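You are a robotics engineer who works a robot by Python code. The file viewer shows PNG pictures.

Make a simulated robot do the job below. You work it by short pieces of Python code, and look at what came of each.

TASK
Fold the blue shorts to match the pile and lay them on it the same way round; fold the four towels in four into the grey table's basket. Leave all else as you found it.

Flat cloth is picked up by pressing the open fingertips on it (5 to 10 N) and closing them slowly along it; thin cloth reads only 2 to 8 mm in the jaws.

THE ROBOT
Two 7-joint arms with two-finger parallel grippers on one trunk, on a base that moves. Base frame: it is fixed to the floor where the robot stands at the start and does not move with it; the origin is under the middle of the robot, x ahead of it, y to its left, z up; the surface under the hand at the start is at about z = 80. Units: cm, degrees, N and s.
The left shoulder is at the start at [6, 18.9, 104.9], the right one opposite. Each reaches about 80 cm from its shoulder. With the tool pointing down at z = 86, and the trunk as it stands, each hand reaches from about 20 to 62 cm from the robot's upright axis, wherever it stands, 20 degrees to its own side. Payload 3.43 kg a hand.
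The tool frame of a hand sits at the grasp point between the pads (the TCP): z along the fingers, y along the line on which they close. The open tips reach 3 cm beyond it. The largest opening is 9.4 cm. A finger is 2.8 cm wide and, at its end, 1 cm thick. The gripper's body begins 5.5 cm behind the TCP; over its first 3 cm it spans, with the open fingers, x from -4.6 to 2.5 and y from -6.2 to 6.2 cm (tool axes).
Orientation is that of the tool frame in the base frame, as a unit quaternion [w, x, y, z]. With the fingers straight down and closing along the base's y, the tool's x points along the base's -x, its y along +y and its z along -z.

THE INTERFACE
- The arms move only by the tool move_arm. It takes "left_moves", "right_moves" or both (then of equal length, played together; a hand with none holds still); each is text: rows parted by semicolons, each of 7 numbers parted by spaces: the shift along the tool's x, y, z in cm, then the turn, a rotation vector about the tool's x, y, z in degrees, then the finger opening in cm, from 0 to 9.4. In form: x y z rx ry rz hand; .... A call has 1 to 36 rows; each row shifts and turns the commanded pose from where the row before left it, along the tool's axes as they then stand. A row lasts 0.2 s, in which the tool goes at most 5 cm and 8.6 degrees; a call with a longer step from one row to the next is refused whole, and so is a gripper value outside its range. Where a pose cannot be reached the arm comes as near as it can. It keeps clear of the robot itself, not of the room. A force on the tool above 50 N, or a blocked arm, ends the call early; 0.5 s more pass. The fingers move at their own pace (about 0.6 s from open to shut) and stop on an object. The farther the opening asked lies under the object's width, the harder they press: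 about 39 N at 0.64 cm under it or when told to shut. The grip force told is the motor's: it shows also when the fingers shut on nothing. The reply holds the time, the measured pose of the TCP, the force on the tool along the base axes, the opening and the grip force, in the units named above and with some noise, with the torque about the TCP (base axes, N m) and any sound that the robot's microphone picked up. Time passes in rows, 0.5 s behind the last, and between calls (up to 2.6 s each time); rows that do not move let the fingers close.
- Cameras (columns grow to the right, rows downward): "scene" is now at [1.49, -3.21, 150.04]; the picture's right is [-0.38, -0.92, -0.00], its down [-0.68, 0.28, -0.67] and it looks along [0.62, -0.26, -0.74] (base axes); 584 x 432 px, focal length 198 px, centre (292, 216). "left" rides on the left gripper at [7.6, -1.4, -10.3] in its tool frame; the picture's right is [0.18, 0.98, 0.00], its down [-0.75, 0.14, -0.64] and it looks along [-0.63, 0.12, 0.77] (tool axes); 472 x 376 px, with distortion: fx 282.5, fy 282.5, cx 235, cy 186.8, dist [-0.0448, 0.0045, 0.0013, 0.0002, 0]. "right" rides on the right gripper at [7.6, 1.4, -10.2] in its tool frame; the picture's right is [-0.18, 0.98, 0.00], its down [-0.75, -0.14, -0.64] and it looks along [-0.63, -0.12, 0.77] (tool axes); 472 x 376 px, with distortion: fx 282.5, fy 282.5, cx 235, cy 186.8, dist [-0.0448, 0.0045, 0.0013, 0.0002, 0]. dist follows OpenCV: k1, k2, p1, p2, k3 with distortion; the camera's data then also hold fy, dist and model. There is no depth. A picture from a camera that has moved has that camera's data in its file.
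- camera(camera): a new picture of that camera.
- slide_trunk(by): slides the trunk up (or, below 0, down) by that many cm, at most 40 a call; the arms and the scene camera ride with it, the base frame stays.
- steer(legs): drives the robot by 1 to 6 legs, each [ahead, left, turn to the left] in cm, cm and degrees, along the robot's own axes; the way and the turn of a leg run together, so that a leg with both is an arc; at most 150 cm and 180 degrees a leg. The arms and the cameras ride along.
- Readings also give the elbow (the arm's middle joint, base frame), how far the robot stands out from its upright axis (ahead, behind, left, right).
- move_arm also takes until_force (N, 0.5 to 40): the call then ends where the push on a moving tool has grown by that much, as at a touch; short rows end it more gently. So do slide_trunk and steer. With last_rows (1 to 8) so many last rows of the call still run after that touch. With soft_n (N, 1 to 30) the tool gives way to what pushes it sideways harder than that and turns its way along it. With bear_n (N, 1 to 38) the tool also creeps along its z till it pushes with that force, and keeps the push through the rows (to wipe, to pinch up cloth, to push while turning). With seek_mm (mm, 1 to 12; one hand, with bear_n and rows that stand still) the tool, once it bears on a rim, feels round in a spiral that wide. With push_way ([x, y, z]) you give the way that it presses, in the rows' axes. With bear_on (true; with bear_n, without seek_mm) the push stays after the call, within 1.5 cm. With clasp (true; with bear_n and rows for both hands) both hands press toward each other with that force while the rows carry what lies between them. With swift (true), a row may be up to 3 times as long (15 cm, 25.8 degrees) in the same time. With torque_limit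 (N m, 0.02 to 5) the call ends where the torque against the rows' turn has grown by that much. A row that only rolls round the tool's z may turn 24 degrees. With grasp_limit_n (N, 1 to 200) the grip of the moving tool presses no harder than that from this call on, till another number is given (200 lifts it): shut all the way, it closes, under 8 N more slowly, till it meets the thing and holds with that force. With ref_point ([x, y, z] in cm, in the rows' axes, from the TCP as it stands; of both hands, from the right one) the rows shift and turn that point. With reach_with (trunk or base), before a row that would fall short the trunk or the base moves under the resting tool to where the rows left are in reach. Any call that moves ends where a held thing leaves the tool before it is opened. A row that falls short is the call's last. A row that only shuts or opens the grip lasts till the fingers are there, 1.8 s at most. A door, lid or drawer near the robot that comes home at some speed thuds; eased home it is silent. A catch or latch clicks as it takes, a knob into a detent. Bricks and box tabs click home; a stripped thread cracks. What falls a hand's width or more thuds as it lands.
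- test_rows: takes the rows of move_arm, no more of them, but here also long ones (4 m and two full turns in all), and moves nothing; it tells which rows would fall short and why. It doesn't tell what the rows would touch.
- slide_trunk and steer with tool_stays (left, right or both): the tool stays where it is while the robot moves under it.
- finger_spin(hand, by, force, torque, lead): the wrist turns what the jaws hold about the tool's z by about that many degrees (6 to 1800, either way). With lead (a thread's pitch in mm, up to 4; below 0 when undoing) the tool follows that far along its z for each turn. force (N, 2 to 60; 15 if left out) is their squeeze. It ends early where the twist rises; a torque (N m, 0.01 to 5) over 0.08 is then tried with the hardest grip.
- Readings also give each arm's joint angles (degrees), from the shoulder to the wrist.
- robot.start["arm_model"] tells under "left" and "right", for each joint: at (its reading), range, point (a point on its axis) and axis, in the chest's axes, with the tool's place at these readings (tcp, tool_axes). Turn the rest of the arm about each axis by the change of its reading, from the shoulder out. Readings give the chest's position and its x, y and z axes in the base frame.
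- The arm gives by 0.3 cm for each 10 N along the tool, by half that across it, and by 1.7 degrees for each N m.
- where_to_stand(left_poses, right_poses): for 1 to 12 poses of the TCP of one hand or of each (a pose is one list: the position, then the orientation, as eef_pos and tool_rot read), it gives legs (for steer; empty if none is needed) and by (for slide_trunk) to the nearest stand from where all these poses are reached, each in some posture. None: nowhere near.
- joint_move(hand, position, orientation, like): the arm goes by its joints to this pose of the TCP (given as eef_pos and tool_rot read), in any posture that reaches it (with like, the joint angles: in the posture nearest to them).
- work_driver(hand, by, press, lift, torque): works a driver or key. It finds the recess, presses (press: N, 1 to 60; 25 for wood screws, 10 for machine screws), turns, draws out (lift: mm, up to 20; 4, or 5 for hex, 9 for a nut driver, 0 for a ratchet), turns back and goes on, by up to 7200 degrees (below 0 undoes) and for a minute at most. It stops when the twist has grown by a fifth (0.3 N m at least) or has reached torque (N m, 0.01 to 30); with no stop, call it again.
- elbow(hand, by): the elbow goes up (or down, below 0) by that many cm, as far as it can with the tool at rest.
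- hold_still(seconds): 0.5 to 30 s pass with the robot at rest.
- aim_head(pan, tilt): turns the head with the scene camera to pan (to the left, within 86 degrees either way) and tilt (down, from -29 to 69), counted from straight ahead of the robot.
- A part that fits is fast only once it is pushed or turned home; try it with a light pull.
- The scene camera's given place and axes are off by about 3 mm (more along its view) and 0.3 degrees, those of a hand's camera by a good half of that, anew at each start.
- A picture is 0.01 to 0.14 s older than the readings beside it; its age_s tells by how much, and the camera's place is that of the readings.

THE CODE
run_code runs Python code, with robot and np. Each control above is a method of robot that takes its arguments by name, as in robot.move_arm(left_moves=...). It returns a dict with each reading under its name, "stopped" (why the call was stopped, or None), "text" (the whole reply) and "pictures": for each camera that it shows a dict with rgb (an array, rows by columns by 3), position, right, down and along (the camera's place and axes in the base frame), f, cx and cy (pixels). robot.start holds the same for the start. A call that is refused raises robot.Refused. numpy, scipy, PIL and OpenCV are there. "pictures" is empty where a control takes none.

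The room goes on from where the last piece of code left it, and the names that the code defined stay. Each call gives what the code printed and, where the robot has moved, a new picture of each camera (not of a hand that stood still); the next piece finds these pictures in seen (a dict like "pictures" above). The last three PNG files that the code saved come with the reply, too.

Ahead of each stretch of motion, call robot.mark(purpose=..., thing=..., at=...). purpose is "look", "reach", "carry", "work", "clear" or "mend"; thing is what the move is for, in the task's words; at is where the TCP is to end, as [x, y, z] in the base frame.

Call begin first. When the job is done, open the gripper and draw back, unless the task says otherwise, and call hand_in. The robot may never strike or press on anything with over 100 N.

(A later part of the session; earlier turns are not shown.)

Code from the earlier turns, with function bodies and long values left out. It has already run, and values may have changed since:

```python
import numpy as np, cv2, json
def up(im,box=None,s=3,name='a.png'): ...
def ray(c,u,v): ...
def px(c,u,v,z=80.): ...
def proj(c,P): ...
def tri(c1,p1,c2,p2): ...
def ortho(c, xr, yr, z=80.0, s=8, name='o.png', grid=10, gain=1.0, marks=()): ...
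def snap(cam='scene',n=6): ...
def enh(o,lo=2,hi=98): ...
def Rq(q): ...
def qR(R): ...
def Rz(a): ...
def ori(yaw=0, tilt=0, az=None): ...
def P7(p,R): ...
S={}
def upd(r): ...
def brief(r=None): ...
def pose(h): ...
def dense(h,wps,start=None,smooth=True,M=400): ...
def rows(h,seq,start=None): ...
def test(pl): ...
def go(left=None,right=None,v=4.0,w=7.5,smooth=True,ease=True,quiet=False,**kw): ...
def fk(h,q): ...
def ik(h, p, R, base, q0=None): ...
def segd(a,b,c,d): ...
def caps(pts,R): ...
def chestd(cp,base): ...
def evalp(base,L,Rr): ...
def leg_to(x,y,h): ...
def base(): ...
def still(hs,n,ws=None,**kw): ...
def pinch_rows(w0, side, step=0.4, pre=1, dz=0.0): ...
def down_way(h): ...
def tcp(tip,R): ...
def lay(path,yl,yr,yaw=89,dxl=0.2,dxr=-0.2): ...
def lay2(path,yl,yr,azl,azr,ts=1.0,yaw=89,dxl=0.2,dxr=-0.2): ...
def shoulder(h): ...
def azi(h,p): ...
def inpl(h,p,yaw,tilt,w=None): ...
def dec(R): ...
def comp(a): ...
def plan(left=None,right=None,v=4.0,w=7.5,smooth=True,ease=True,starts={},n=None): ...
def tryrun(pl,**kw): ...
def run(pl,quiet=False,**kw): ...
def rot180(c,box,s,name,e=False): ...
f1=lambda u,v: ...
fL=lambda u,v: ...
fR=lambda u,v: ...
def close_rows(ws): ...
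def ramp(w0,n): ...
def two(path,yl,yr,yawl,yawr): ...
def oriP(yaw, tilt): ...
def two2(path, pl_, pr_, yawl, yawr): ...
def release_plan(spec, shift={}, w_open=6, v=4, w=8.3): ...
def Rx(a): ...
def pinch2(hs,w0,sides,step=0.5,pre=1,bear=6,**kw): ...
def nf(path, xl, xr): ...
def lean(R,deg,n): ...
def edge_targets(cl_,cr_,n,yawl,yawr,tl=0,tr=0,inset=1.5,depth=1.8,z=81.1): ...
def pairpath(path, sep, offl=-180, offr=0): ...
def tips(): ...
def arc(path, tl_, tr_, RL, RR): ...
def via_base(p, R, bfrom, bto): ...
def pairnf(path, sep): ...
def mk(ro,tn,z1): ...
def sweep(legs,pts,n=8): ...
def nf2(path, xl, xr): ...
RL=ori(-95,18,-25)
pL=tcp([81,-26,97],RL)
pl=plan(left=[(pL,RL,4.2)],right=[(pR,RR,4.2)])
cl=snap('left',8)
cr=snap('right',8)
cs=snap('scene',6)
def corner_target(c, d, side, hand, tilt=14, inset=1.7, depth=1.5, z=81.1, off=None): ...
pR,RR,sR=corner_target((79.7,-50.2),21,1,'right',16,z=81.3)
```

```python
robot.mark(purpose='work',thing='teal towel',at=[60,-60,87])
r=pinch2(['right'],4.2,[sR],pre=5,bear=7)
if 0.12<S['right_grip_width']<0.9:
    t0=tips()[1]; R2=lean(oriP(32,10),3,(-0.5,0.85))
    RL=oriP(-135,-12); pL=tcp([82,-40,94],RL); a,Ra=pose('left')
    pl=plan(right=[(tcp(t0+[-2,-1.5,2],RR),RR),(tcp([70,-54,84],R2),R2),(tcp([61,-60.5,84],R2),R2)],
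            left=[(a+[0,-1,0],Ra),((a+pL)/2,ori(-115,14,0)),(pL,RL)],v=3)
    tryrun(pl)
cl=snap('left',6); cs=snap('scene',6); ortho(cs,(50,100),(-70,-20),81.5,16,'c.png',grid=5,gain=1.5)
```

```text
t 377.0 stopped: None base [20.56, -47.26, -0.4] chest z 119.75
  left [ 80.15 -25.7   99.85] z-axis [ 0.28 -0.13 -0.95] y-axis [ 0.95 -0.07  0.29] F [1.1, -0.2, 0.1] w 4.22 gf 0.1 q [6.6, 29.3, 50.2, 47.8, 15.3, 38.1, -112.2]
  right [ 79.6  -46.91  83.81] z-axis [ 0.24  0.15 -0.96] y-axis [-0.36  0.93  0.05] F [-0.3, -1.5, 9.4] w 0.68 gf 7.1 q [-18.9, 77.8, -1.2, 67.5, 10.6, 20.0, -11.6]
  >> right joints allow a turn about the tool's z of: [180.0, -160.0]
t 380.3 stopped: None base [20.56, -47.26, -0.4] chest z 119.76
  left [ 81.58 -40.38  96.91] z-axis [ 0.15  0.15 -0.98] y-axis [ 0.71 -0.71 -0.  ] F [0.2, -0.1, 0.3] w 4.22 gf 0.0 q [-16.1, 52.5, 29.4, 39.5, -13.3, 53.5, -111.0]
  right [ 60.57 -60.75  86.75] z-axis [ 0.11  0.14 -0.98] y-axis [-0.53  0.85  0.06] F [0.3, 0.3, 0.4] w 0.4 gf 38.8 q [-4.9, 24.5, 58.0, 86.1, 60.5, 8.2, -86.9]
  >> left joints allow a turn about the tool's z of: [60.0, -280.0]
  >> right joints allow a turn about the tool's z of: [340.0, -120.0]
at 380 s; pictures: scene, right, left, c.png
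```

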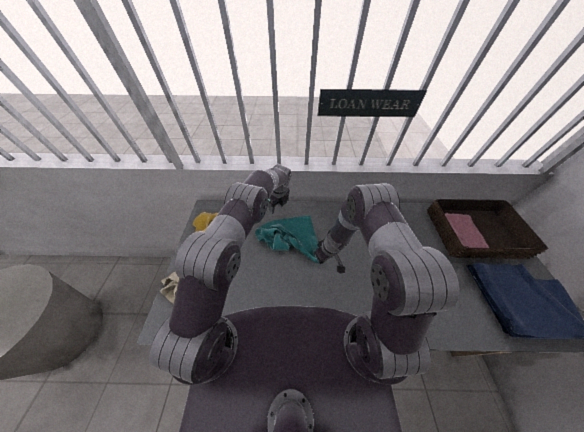

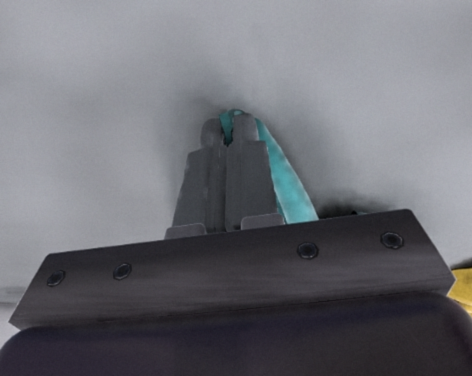

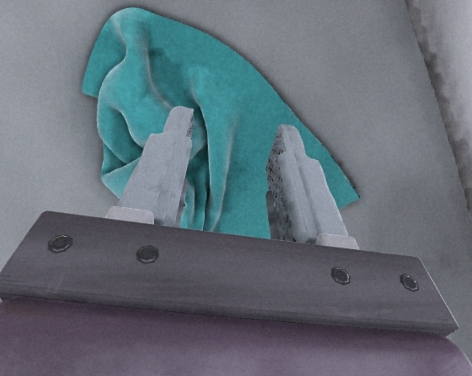

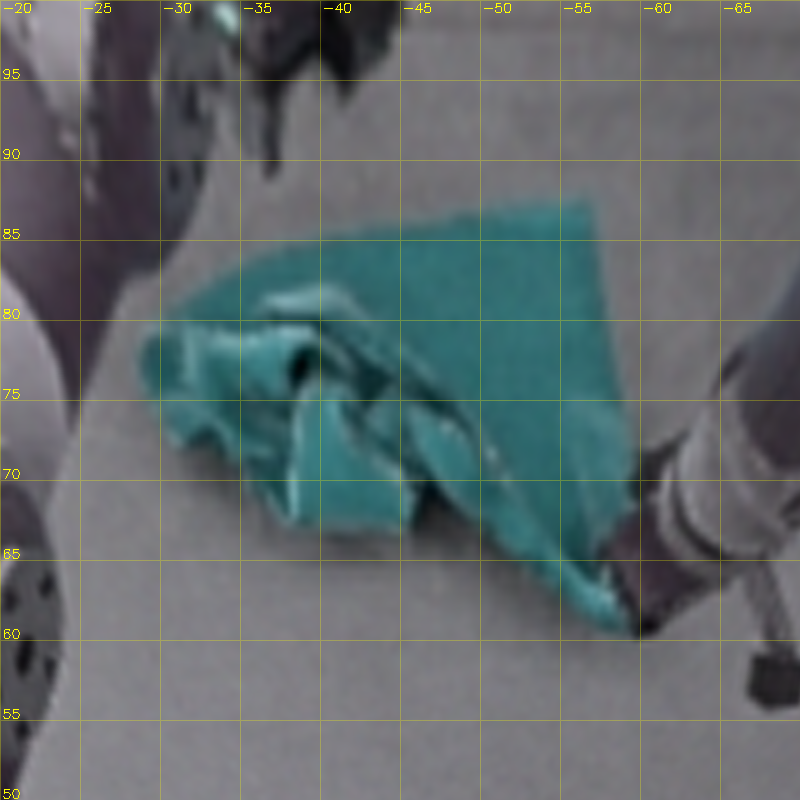

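```python
B=px(cl,360,199,80.4); B2=px(cl,340,210,80.4); B3=px(cl,300,125,80.4); print(B,B2,B3)
dB=np.degrees(np.arctan2(*(B2-B)[1::-1])); print(dB)
for tl in (16,22,28):
    pL,RL,sL=corner_target(B,-172,-1,'left',-tl,z=81.3)
    pl=plan(left=[(pL+[-1,1,4],RL,4.2),(pL,RL,4.2)]); print(tl,pL,sL,test(pl)[:200])
```

```text
[ 87.96653031 -58.51729316  80.4       ] [ 85.332434   -58.51240151  80.4       ] [ 86.31132972 -46.48561058  80.4       ]
179.89359898587722
16 [ 85.27645512 -57.53302609  84.17983296] -1 left hand would fall short: row 6, 7, 8 (row 6: joint 6 at its end (1 is at the shoulder); short by 2.7 cm and 3.0 degrees; no clear posture reaches the last pose from here; it does with the base 7.1 
22 [ 84.98169225 -57.56904924  84.07773954] -1 left hand would fall short: row 7, 8 (row 7: joint 6 at its end (1 is at the shoulder); short by 2.1 cm and 0.0 degrees; the last pose is in reach with the trunk moved by -15.0 cm; with reach_with the
28 [ 84.69890038 -57.60177935  83.94521263] -1 left hand would fall short: row 9 (row 9: the arm is stretched; short by 1.8 cm and 0.0 degrees; the last pose is in reach with the trunk moved by -5.0 cm; with reach_with the robot looks for a place
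at 380 s; pictures: scene
```

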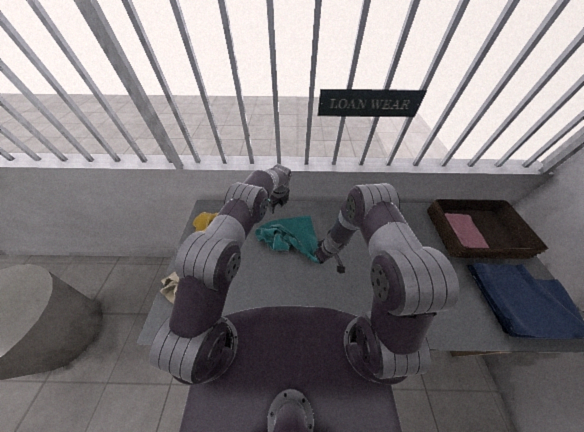

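```python
robot.mark(purpose='reach',thing='teal towel',at=[85,-57.5,84])
r=upd(robot.steer(legs=[leg_to(22,-63,0)],tool_stays='right')); brief()
cl=snap('left',6); up(cl['rgb'],None,2,'a.png'); ortho(cl,(74,94),(-66,-46),80.4,40,'b.png',grid=2)
```

```text
t 384.1 stopped: None base [22.37, -63.17, 0.1] chest z 119.72
  left [ 82.98 -55.79  96.91] z-axis [ 0.15  0.15 -0.98] y-axis [ 0.71 -0.7  -0.  ] F [0.1, 0.2, 0.0] w 4.22 gf 0.0 q [-16.1, 52.5, 29.3, 39.5, -13.3, 53.5, -111.0]
  right [ 60.58 -60.9   86.73] z-axis [ 0.11  0.14 -0.98] y-axis [-0.53  0.85  0.06] F [0.4, 0.3, 0.4] w 0.4 gf 39.1 q [-31.3, 39.2, 35.6, 93.9, 64.3, 3.5, -64.4]
at 384 s; pictures: scene, left, a.png, b.png
```

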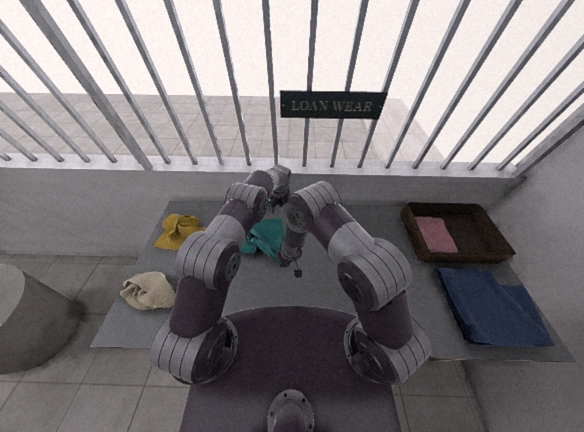

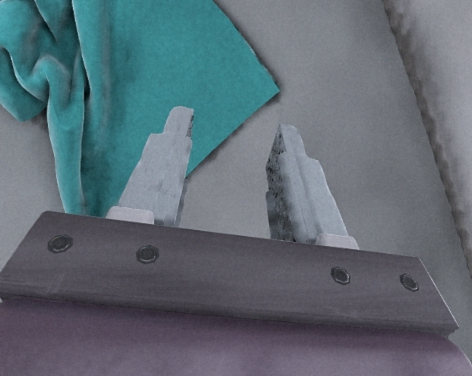

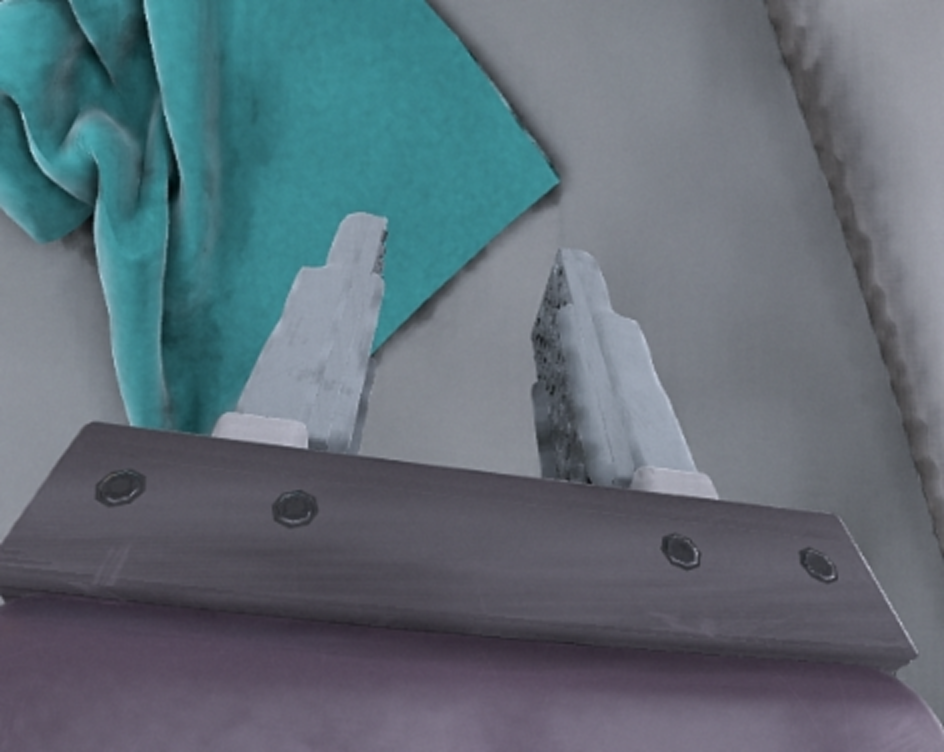

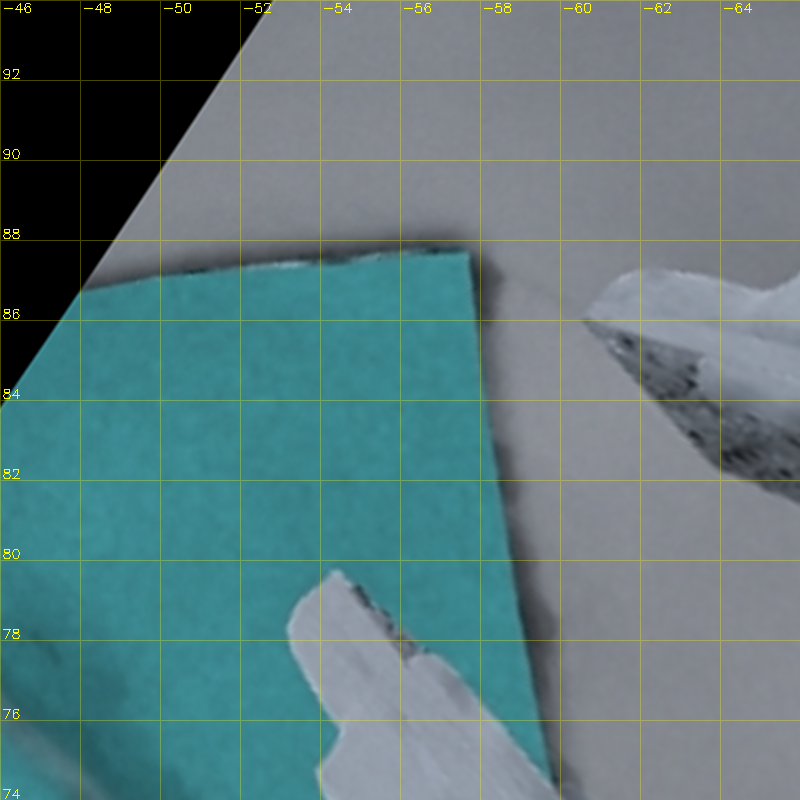

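```python
pL,RL,sL=corner_target((87.7,-57.7),-172,-1,'left',-17,inset=1.4,depth=1.5,z=81.3)
robot.mark(purpose='reach',thing='teal towel',at=[float(x) for x in pL])
if tryrun(plan(left=[(pL+[-0.7,0,4],RL,4.2),(pL,RL,4.2)]),quiet=True):
    cl=snap('left',3); print(px(cl,*proj(cl,[87.7,-57.7,80.4]),80.4)); up(cl['rgb'],None,2,'a.png')
    r=pinch2(['left'],4.2,[sL],pre=5,bear=7)
print(tips())
```

```text
[ 87.69917356 -57.70002483  80.4       ]
t 389.1 stopped: None base [22.37, -63.16, 0.1] chest z 120.1
  left [ 85.31 -54.95  83.89] z-axis [ 0.29  0.09 -0.95] y-axis [ 0.14 -0.99 -0.05] F [-0.3, -2.6, 7.8] w 0.71 gf 4.7 q [-14.0, 72.6, 25.0, 35.0, -16.4, 33.3, -146.0]
  right [ 60.58 -60.99  86.78] z-axis [ 0.11  0.14 -0.98] y-axis [-0.53  0.85  0.06] F [0.4, 0.5, 0.3] w 0.4 gf 39.0 q [-31.2, 38.9, 37.4, 92.2, 62.4, 3.6, -62.6]
  >> left joints allow a turn about the tool's z of: [20.0, -320.0]
[array([ 86.17230604, -54.6851008 ,  81.02883648]), array([ 60.92335964, -60.58149789,  83.82784313])]
at 389 s; pictures: scene, left, a.png
```

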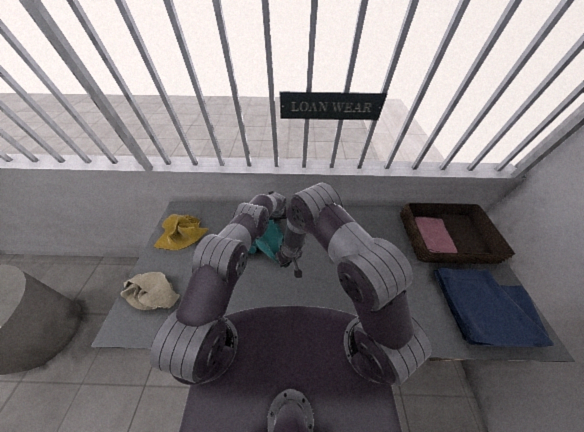

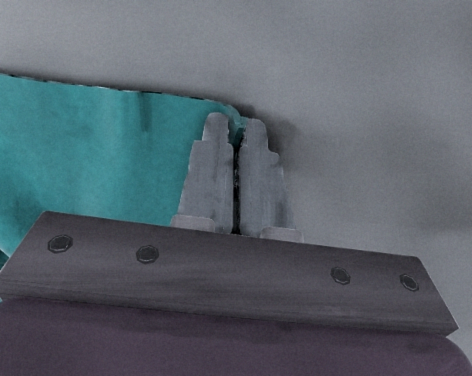

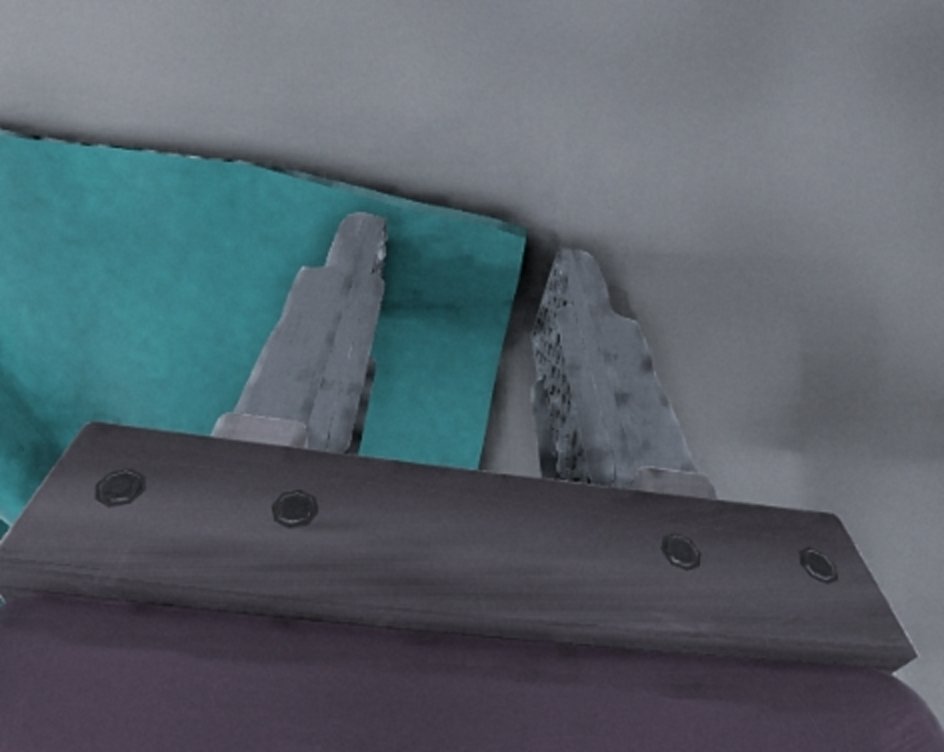

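```python
sep=26.3
L,Rr=pairpath([(73.5,-58,89,18,12,20),(75,-60,102,48,18,10),(80,-62,114,80,26,0),(84,-63,121.3,90,32,0)],sep)
pl=plan(left=L,right=Rr,v=4); print(len(pl['left']))
robot.mark(purpose='work',thing='teal towel',at=[float(x) for x in Rr[-1][0]])
tryrun(pl)
cs=snap('scene',6); up(cs['rgb'],(212,110,372,260),6,'a.png')
```

```text
15
t 393.8 stopped: stopped in row 15 (right hand): the arm was blocked; the commanded pose is now the measured one base [22.37, -63.16, 0.1] chest z 124.37
  left [ 82.52 -49.85 123.48] z-axis [ 0.52  0.   -0.85] y-axis [0.85 0.   0.52] F [0.6, -1.4, -0.1] w 0.4 gf 38.8 q [-7.6, 4.2, 57.1, 43.8, -5.8, 43.6, -79.3]
  right [ 77.52 -75.16 117.45] z-axis [ 0.63  0.01 -0.77] y-axis [-0.77  0.14 -0.63] F [1.0, 1.6, -0.2] w 0.4 gf 38.5 q [-10.3, 31.2, -12.4, 121.2, 99.7, -6.2, -173.7]
  >> left joints allow a turn about the tool's z of: [90.0, -250.0]
  >> right joints allow a turn about the tool's z of: [360.0, 0.0]
  >> stops so far: 1
  >> stopped in row 15 (right hand): the arm was blocked; the commanded pose is now the measured one
at 394 s; pictures: scene, right, left, a.png
```

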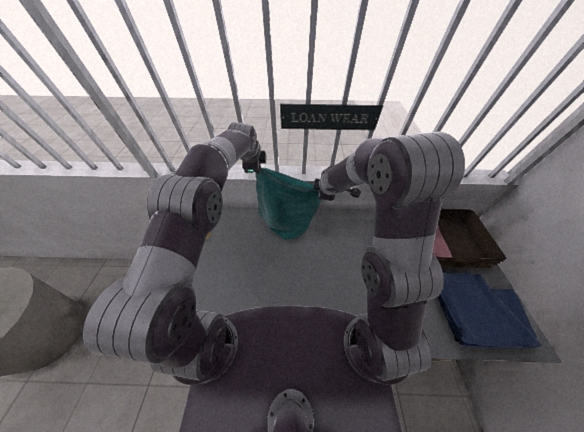

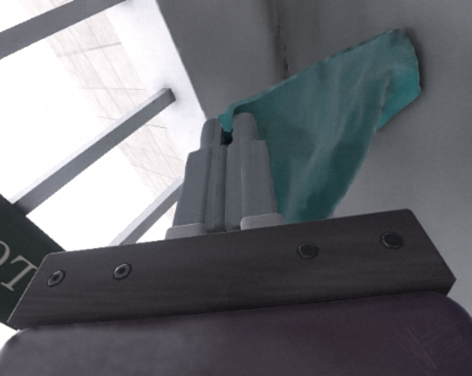

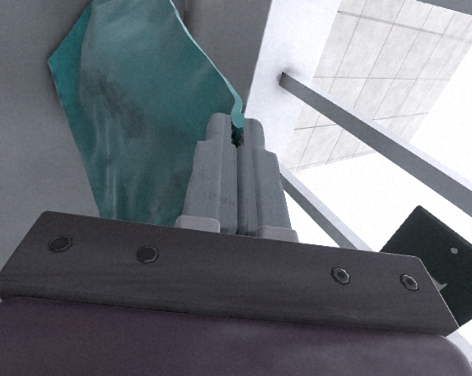

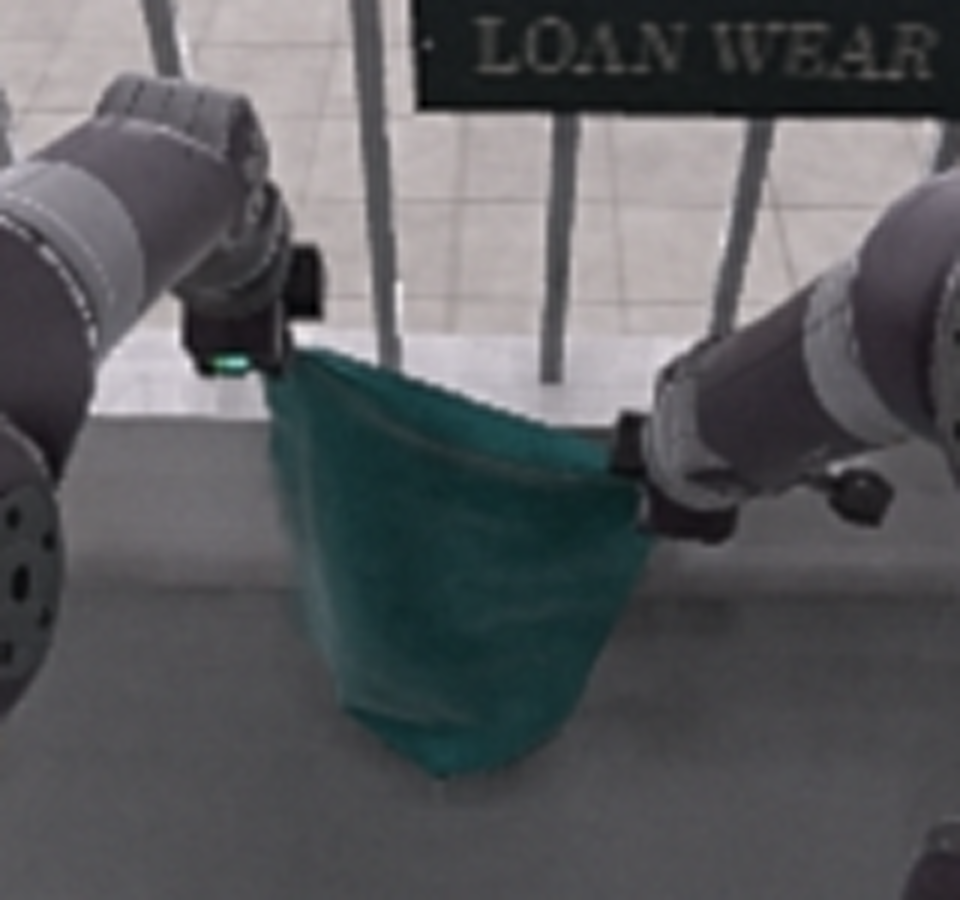

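```python
robot.mark(purpose='mend',thing='teal towel',at=[82.5,-76.5,124])
t=tips()[1]; print(dec(pose('right')[1]))
R1=Rx(17)@ori(78,38,0)
pl=plan(right=[(tcp(t+[0,0.2,0.3],R1),R1)],w=6); tryrun(pl)
```

```text
[82.16585354 39.28717762  0.45700363]
t 395.6 stopped: None base [22.37, -63.16, 0.1] chest z 123.26
  left [ 82.5  -49.85 123.48] z-axis [ 0.52  0.   -0.85] y-axis [0.85 0.   0.52] F [0.7, -0.7, 0.4] w 0.4 gf 39.0 q [-7.6, 5.4, 51.8, 47.8, -5.8, 43.6, -79.3]
  right [ 77.63 -75.61 117.77] z-axis [ 0.62  0.23 -0.75] y-axis [-0.77  0.37 -0.52] F [1.3, 1.8, -0.3] w 0.4 gf 38.9 q [-2.4, 30.0, -12.7, 121.0, 81.5, 11.8, -146.8]
  >> right joints allow a turn about the tool's z of: [330.0, -80.0]
  >> stops so far: 1
at 396 s; pictures: scene, right
```

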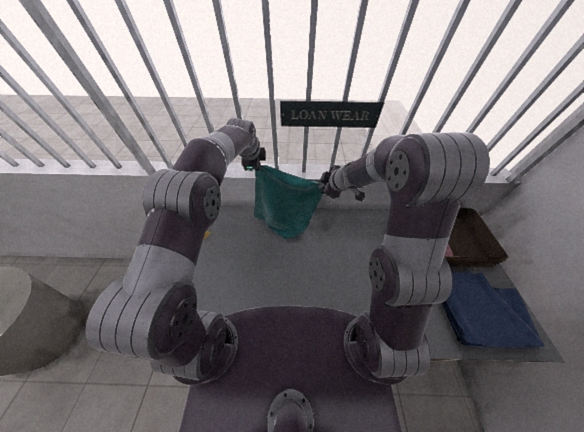

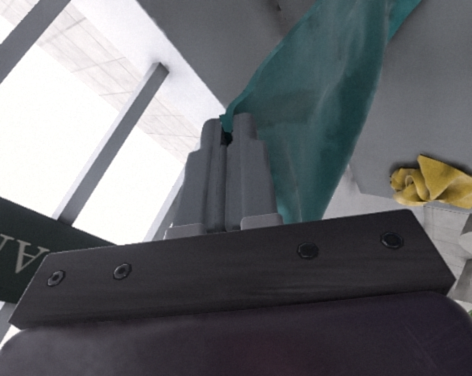

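```python
def sq(path,yc,sep,side=12,skew=0):
    # hem along y; rows: x, tip z, lean toward +x ; skew: left x minus right x
    L=[];Rr=[]
    for row in path:
        x,z,t=row[:3]; sk=row[3] if len(row)>3 else skew; y=row[4] if len(row)>4 else yc
        R=lean(oriP(-90,side),t,(1,0)); L.append((tcp([x+sk/2,y+sep/2,z],R),R))
        R=lean(oriP(90,side),t,(1,0)); Rr.append((tcp([x-sk/2,y-sep/2,z],R),R))
    return L,Rr
sep=26.5; yc=-63
L,Rr=sq([(84.5,122,30)],yc,sep)
robot.mark(purpose='work',thing='teal towel',at=[float(x) for x in Rr[-1][0]])
tryrun(plan(left=L,right=Rr,v=3))
cs=snap('scene',6); up(cs['rgb'],(212,110,372,260),6,'a.png')
```

```text
t 397.1 stopped: None base [22.37, -63.16, 0.1] chest z 123.26
  left [ 82.98 -49.18 124.63] z-axis [ 0.49 -0.21 -0.85] y-axis [0.87 0.   0.5 ] F [0.7, -1.1, 0.0] w 0.4 gf 38.8 q [-1.1, 7.8, 49.4, 45.7, 15.6, 47.7, -99.6]
  right [ 82.99 -76.97 124.46] z-axis [ 0.49  0.21 -0.85] y-axis [-0.87  0.01 -0.5 ] F [0.8, 1.2, 0.0] w 0.4 gf 39.2 q [-0.7, 37.9, -18.4, 94.1, 19.4, 37.7, -104.5]
  >> left joints allow a turn about the tool's z of: [70.0, -270.0]
  >> right joints allow a turn about the tool's z of: [270.0, -60.0]
  >> stops so far: 1
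at 397 s; pictures: scene, right, left, a.png
```

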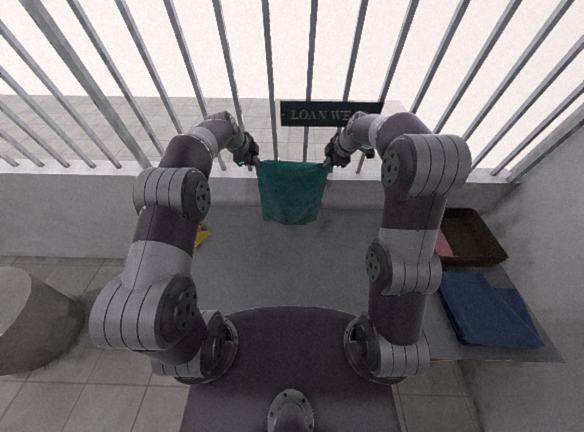

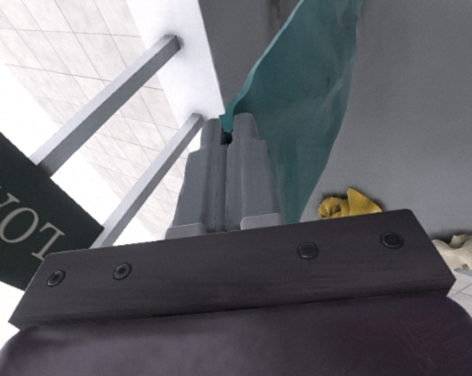

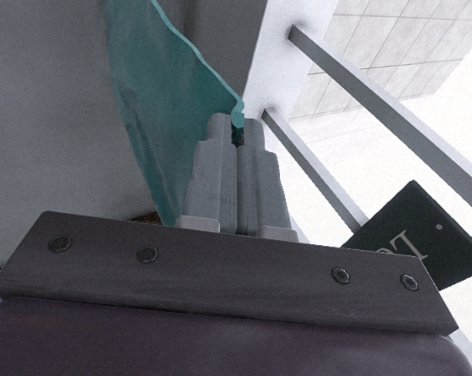

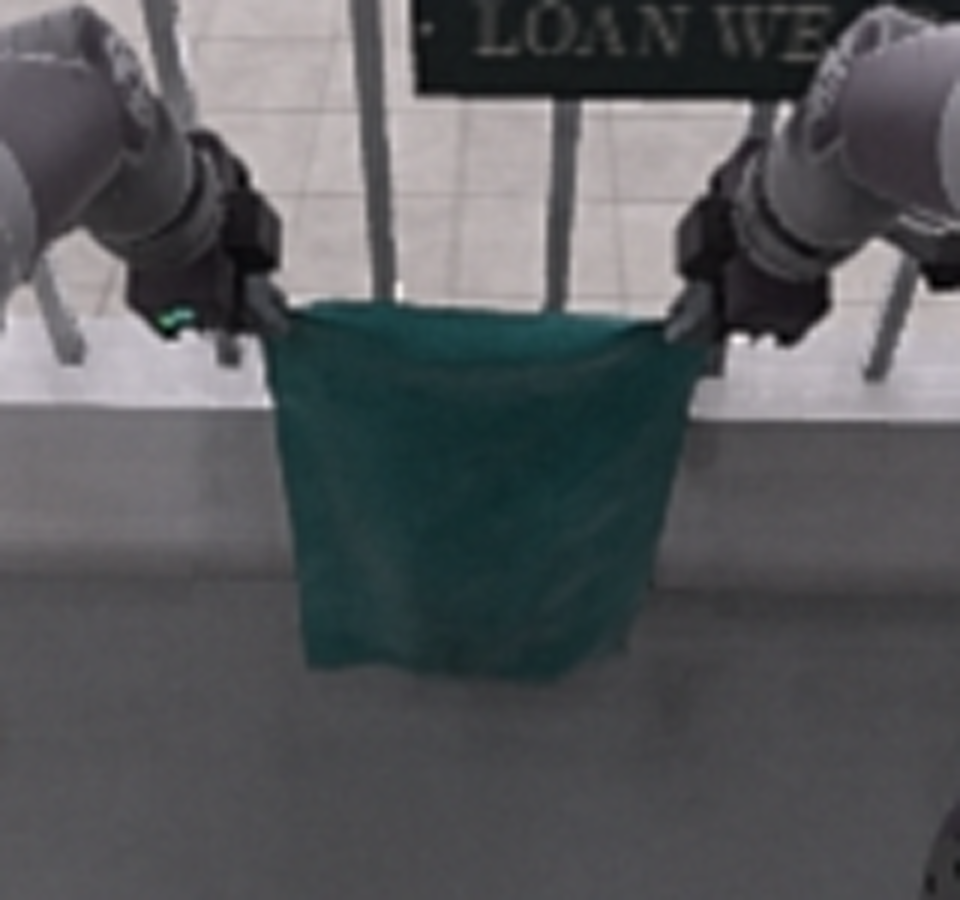

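```python
for u,v in [(263.3,221.2),(280,221.5),(293,223.3),(304,223.5),(316.3,218.7)]:
    print([np.round(px(cs,u,v,z),1) for z in (80.2,82,84,86)])
print(tips())
up(enh(cs['rgb'][150:240,245:340]),None,10,'a.png')
```

```text
[array([ 88.6, -47. ,  80.2]), array([ 87.2, -47.4,  82. ]), array([ 85.8, -47.7,  84. ]), array([ 84.3, -48.1,  86. ])]
[array([ 88.4, -56.2,  80.2]), array([ 87.1, -56.4,  82. ]), array([ 85.6, -56.5,  84. ]), array([ 84.1, -56.7,  86. ])]
[array([ 87.2, -63.4,  80.2]), array([ 85.9, -63.4,  82. ]), array([ 84.5, -63.4,  84. ]), array([ 83. , -63.3,  86. ])]
[array([ 87.1, -69.4,  80.2]), array([ 85.8, -69.2,  82. ]), array([ 84.3, -69.1,  84. ]), array([ 82.9, -68.9,  86. ])]
[array([ 90.4, -76.3,  80.2]), array([ 89., -76.,  82.]), array([ 87.5, -75.7,  84. ]), array([ 86. , -75.4,  86. ])]
[array([ 84.45123617, -49.80441617, 122.09118757]), array([ 84.45729087, -76.33714491, 121.92099391])]
at 397 s; pictures: a.png
```

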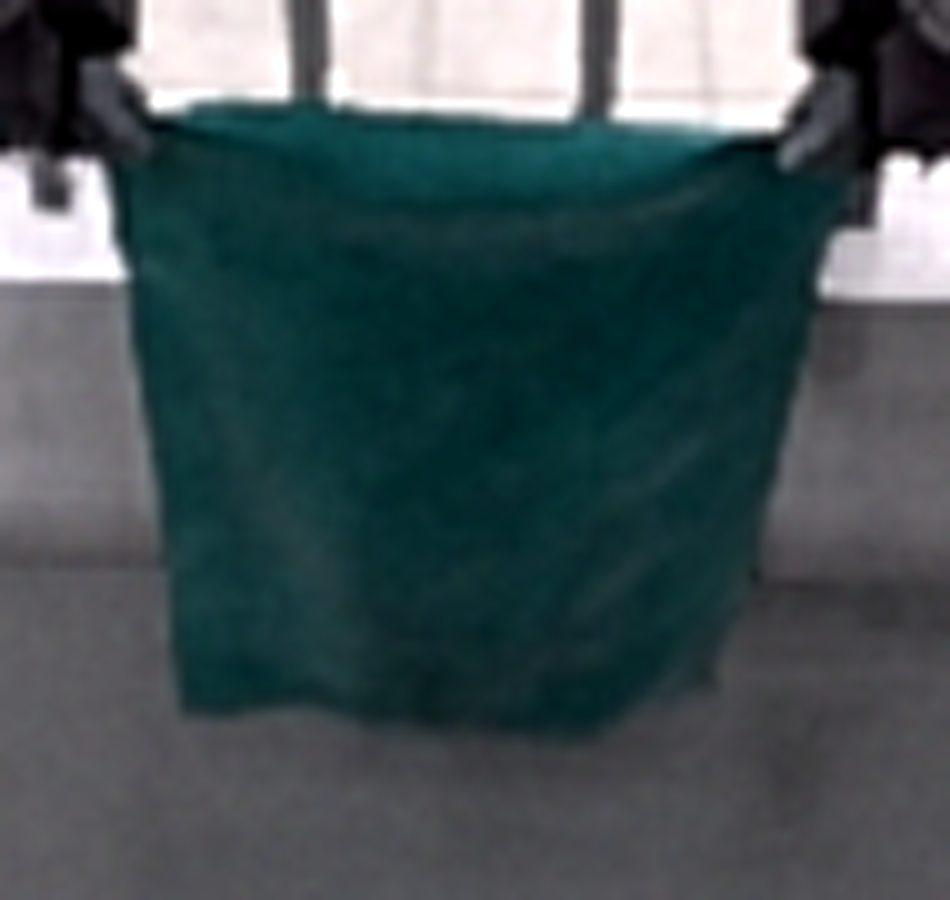

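```python
L,Rr=sq([(82.5,119.7,28),(77,117.3,25),(72,114.5,21),(64,107.5,11),(56.8,100,2),(55.3,97.3,0)],yc,sep,side=14)
robot.mark(purpose='work',thing='teal towel',at=[float(x) for x in Rr[-1][0]])
tryrun(plan(left=L,right=Rr,v=3.6))
cs=snap('scene',8); ortho(cs,(50,95),(-85,-40),80.5,18,'o.png',grid=5,gain=1.6)
```

```text
t 400.3 stopped: None base [22.37, -63.16, 0.1] chest z 122.55
  left [ 55.29 -49.01 100.16] z-axis [-0.   -0.25 -0.97] y-axis [ 1. -0. -0.] F [0.5, -0.1, 0.0] w 0.43 gf 38.9 q [0.3, -16.0, 77.6, 90.3, 28.2, 31.2, -115.1]
  right [ 55.31 -77.18 100.26] z-axis [ 0.    0.24 -0.97] y-axis [-1.   -0.01 -0.  ] F [0.1, 1.2, 0.7] w 0.4 gf 39.3 q [0.5, 26.4, 14.2, 131.9, 62.1, 15.8, -152.0]
  >> left joints allow a turn about the tool's z of: [60.0, -330.0]
  >> right joints allow a turn about the tool's z of: [330.0, -60.0]
  >> stops so far: 1
at 401 s; pictures: scene, right, left, o.png
```

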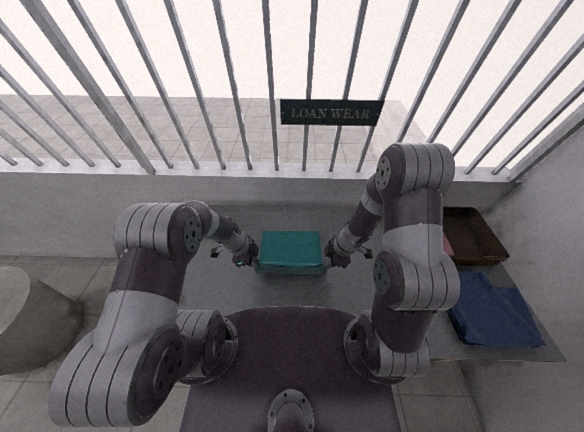

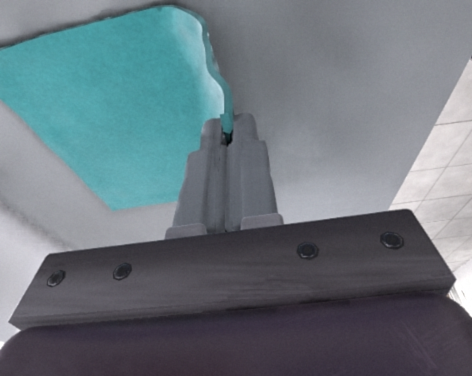

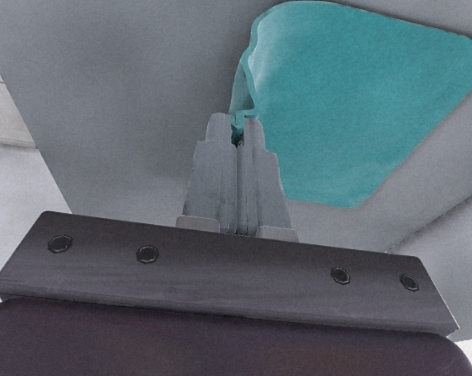

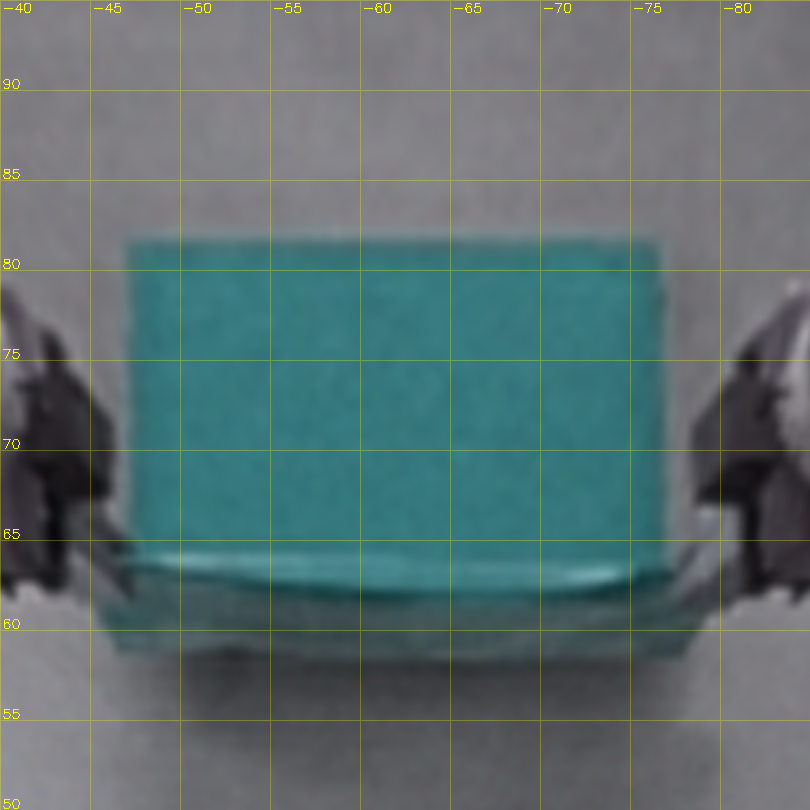

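```python
cl=seen['left']; cr=seen['right']
print(px(cl,358,207,80.4),px(cr,113,209,80.4))
ortho(cl,(55,88),(-82,-42),80.4,12,'a.png',grid=5); ortho(cr,(55,88),(-82,-42),80.4,12,'b.png',grid=5)
```

```text
[ 82.25255441 -77.60221112  80.4       ] [ 82.14679555 -47.64400967  80.4       ]
at 401 s; pictures: a.png, b.png
```

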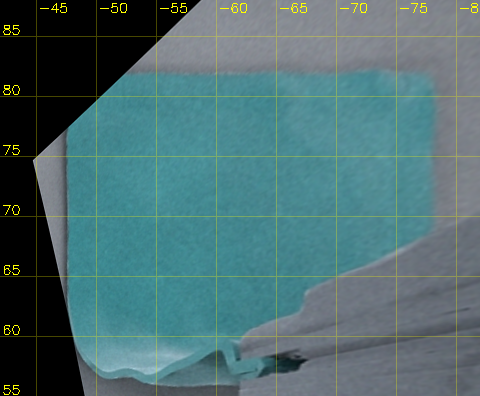

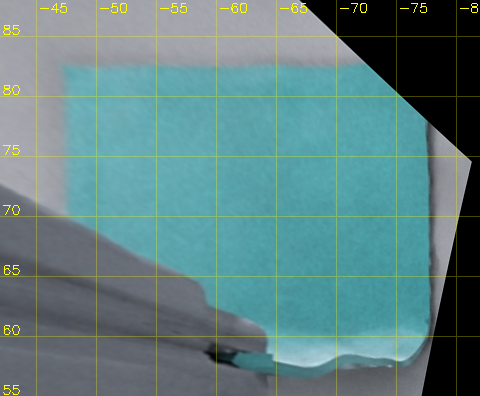

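```python
L,Rr=sq([(62,99.5,5),(69,97.5,10),(75,92.5,13),(78.8,86.5,14),(79.7,82.5,14)],-62.6,sep,side=14)
robot.mark(purpose='work',thing='teal towel',at=[float(x) for x in Rr[-1][0]])
tryrun(plan(left=L,right=Rr,v=3.2))
cs=snap('scene',8); ortho(cs,(50,95),(-85,-40),80.8,18,'o.png',grid=5,gain=1.6)
```

```text
t 403.8 stopped: None base [22.37, -63.16, 0.1] chest z 121.98
  left [ 79.02 -48.46  85.35] z-axis [ 0.23 -0.23 -0.94] y-axis [0.97 0.   0.24] F [0.8, -0.3, 0.2] w 0.4 gf 38.9 q [0.5, 50.8, 56.3, 34.9, 31.0, 27.4, -118.5]
  right [ 78.97 -76.61  85.22] z-axis [ 0.23  0.24 -0.94] y-axis [-0.97  0.   -0.24] F [0.6, 1.1, 0.5] w 0.4 gf 38.9 q [-0.4, 69.2, 8.3, 77.2, 51.1, 17.8, -139.0]
  >> left joints allow a turn about the tool's z of: [60.0, -310.0]
  >> right joints allow a turn about the tool's z of: [310.0, -50.0]
  >> stops so far: 1
at 404 s; pictures: scene, right, left, o.png
```

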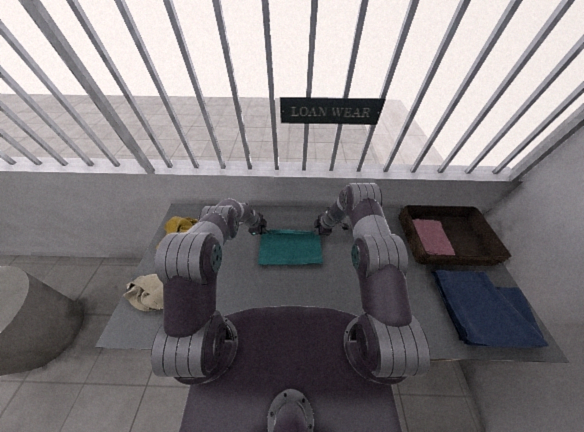

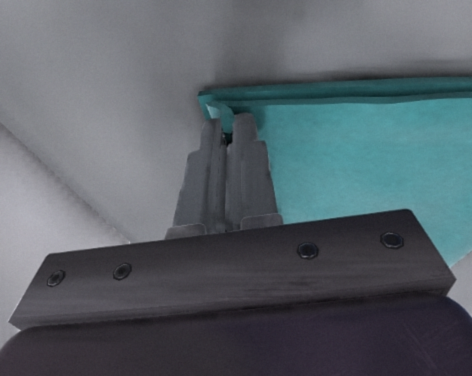

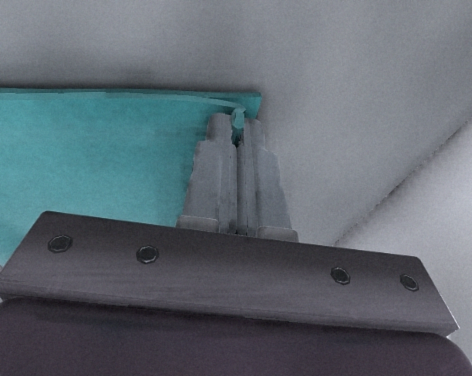

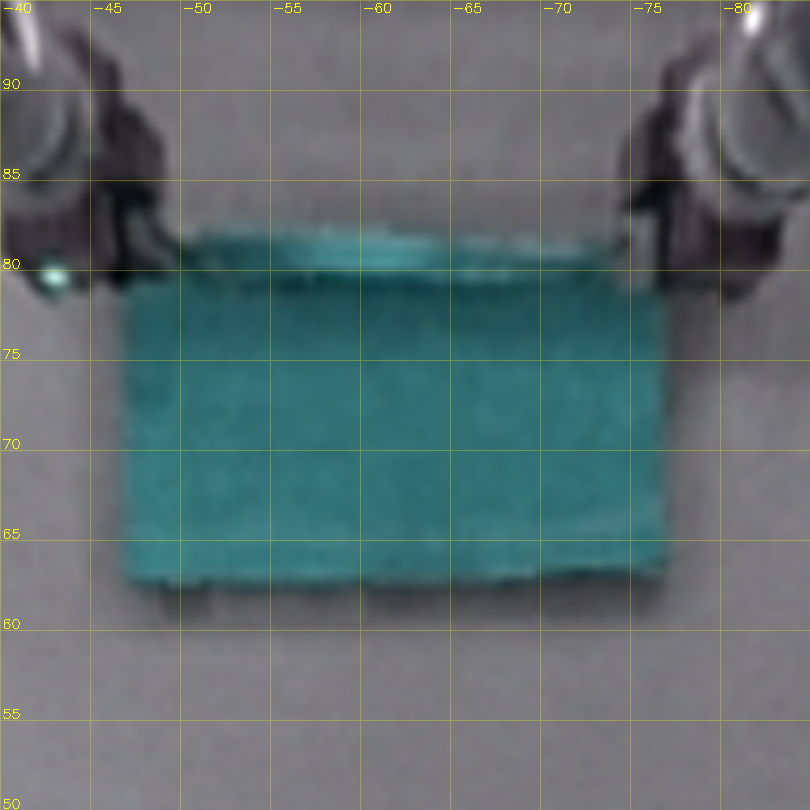

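```python
cl=snap('left',8); cr=snap('right',8)
print(px(cl,260,94,80.4),px(cr,199,92,80.4),tips())
up(np.clip(cl['rgb']*1.5,0,255).astype(np.uint8),(130,60,290,170),6,'a.png'); up(np.clip(cr['rgb']*1.5,0,255).astype(np.uint8),(170,60,330,170),6,'b.png')
```

```text
[ 81.45806331 -47.74025205  80.4       ] [ 81.69849116 -77.43190398  80.4       ] [array([ 79.72197038, -49.16338637,  82.51936665]), array([ 79.65892232, -75.88610974,  82.39133089])]
at 404 s; pictures: a.png, b.png
```

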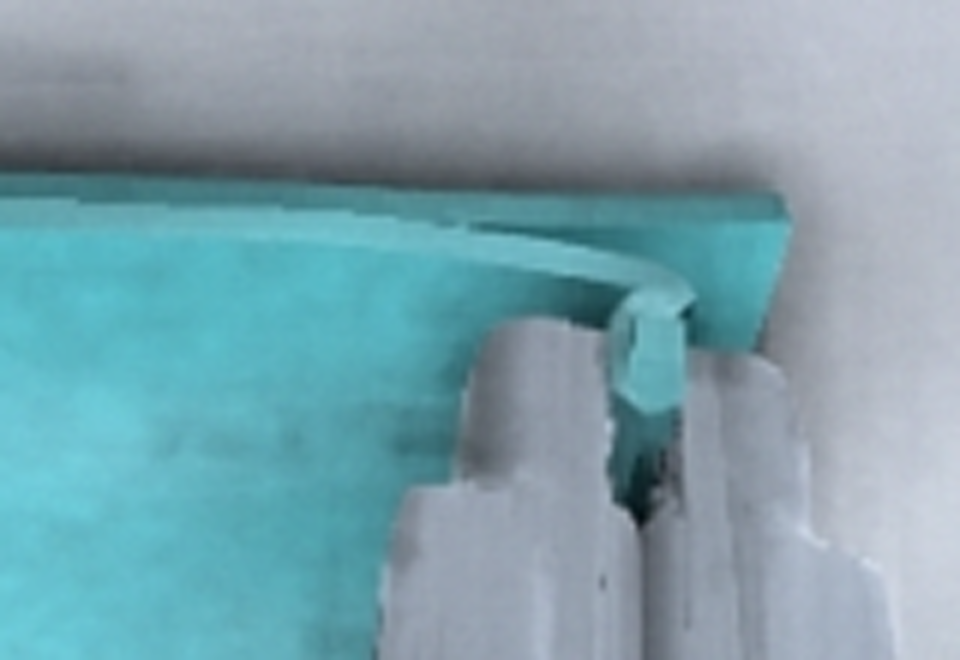

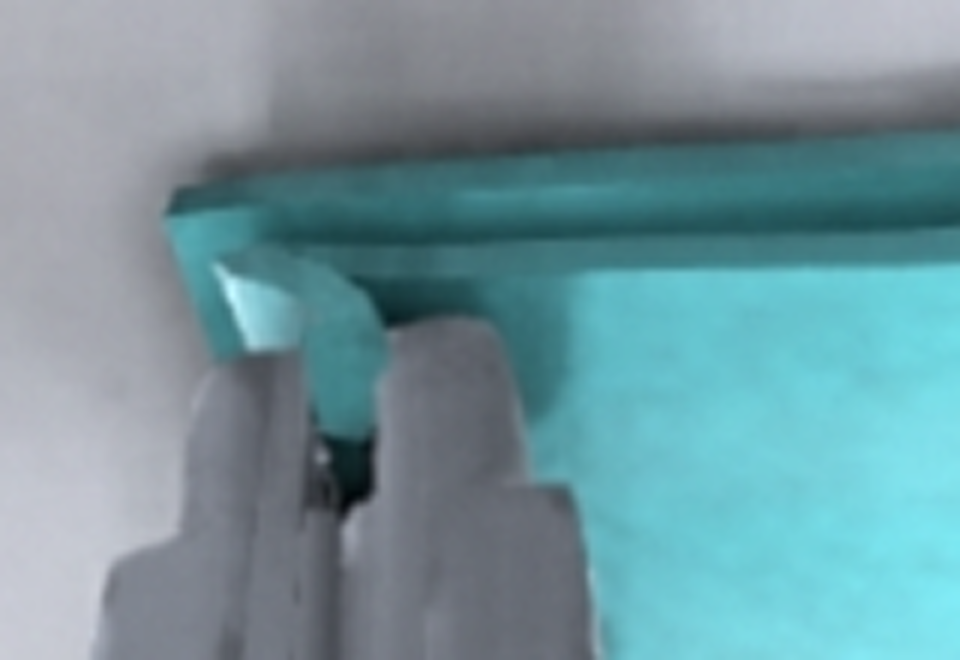

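```python
RF=ori(-180,3,0); RN=ori(0,15,0)
pF=tcp([79.8,-61.8,81.7],RF); pN=tcp([65.0,-61.8,81.7],RN)
robot.mark(purpose='reach',thing='teal towel',at=[float(x) for x in pN+[0,0,3]])
a,Ra=pose('left'); b,Rb=pose('right')
RNm=ori(15,2,0)
pl=release_plan({'left':[(a+[1.8,1.0,4.5],Ra,5),(pF+[1,3,7],ori(-168,4,0),8),(pF+[0,0,3],RF,8)],
                 'right':[(b+[1.8,-1.0,4.5],Rb,5),(pN+[-1.5,-4,7],RNm,8),(pN+[0,0,3],RN,8)]},w_open=4.5,shift={'left':[1.5,0,0.6],'right':[1.5,0,0.6]})
print(len(pl['left']),test(pl))
```

```text
18 every row is in reach
at 404 s; pictures: scene
```

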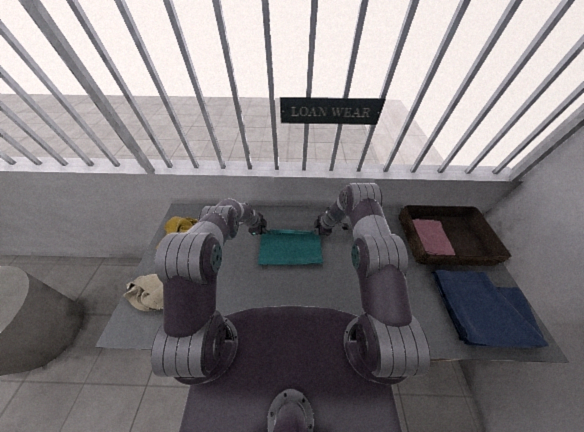

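```python
run(pl)
cl=snap('left',4); cr=snap('right',4)
o1=ortho(cl,(68,86),(-82,-42),80.8,22,'a.png',grid=2,gain=1.3); o2=ortho(cr,(58,76),(-82,-42),81.0,22,'b.png',grid=2,gain=1.3)
```

```text
t 408.1 stopped: None base [22.37, -63.16, 0.1] chest z 121.09
  left [ 79.54 -61.85  87.66] z-axis [ 0.05 -0.   -1.  ] y-axis [-0.01 -1.    0.  ] F [0.4, -0.1, 0.2] w 8.0 gf 0.0 q [-19.5, 66.0, 28.8, 34.7, -1.3, 47.5, -160.1]
  right [ 64.19 -61.84  87.54] z-axis [ 0.26 -0.   -0.97] y-axis [ 0.  1. -0.] F [0.0, 0.4, -0.1] w 8.0 gf 0.0 q [-33.4, 37.1, 44.9, 82.2, -71.0, 8.9, 103.4]
  >> left joints allow a turn about the tool's z of: [10.0, -330.0]
  >> right joints allow a turn about the tool's z of: [120.0, -70.0]
  >> stops so far: 1
at 408 s; pictures: scene, right, left, a.png, b.png
```

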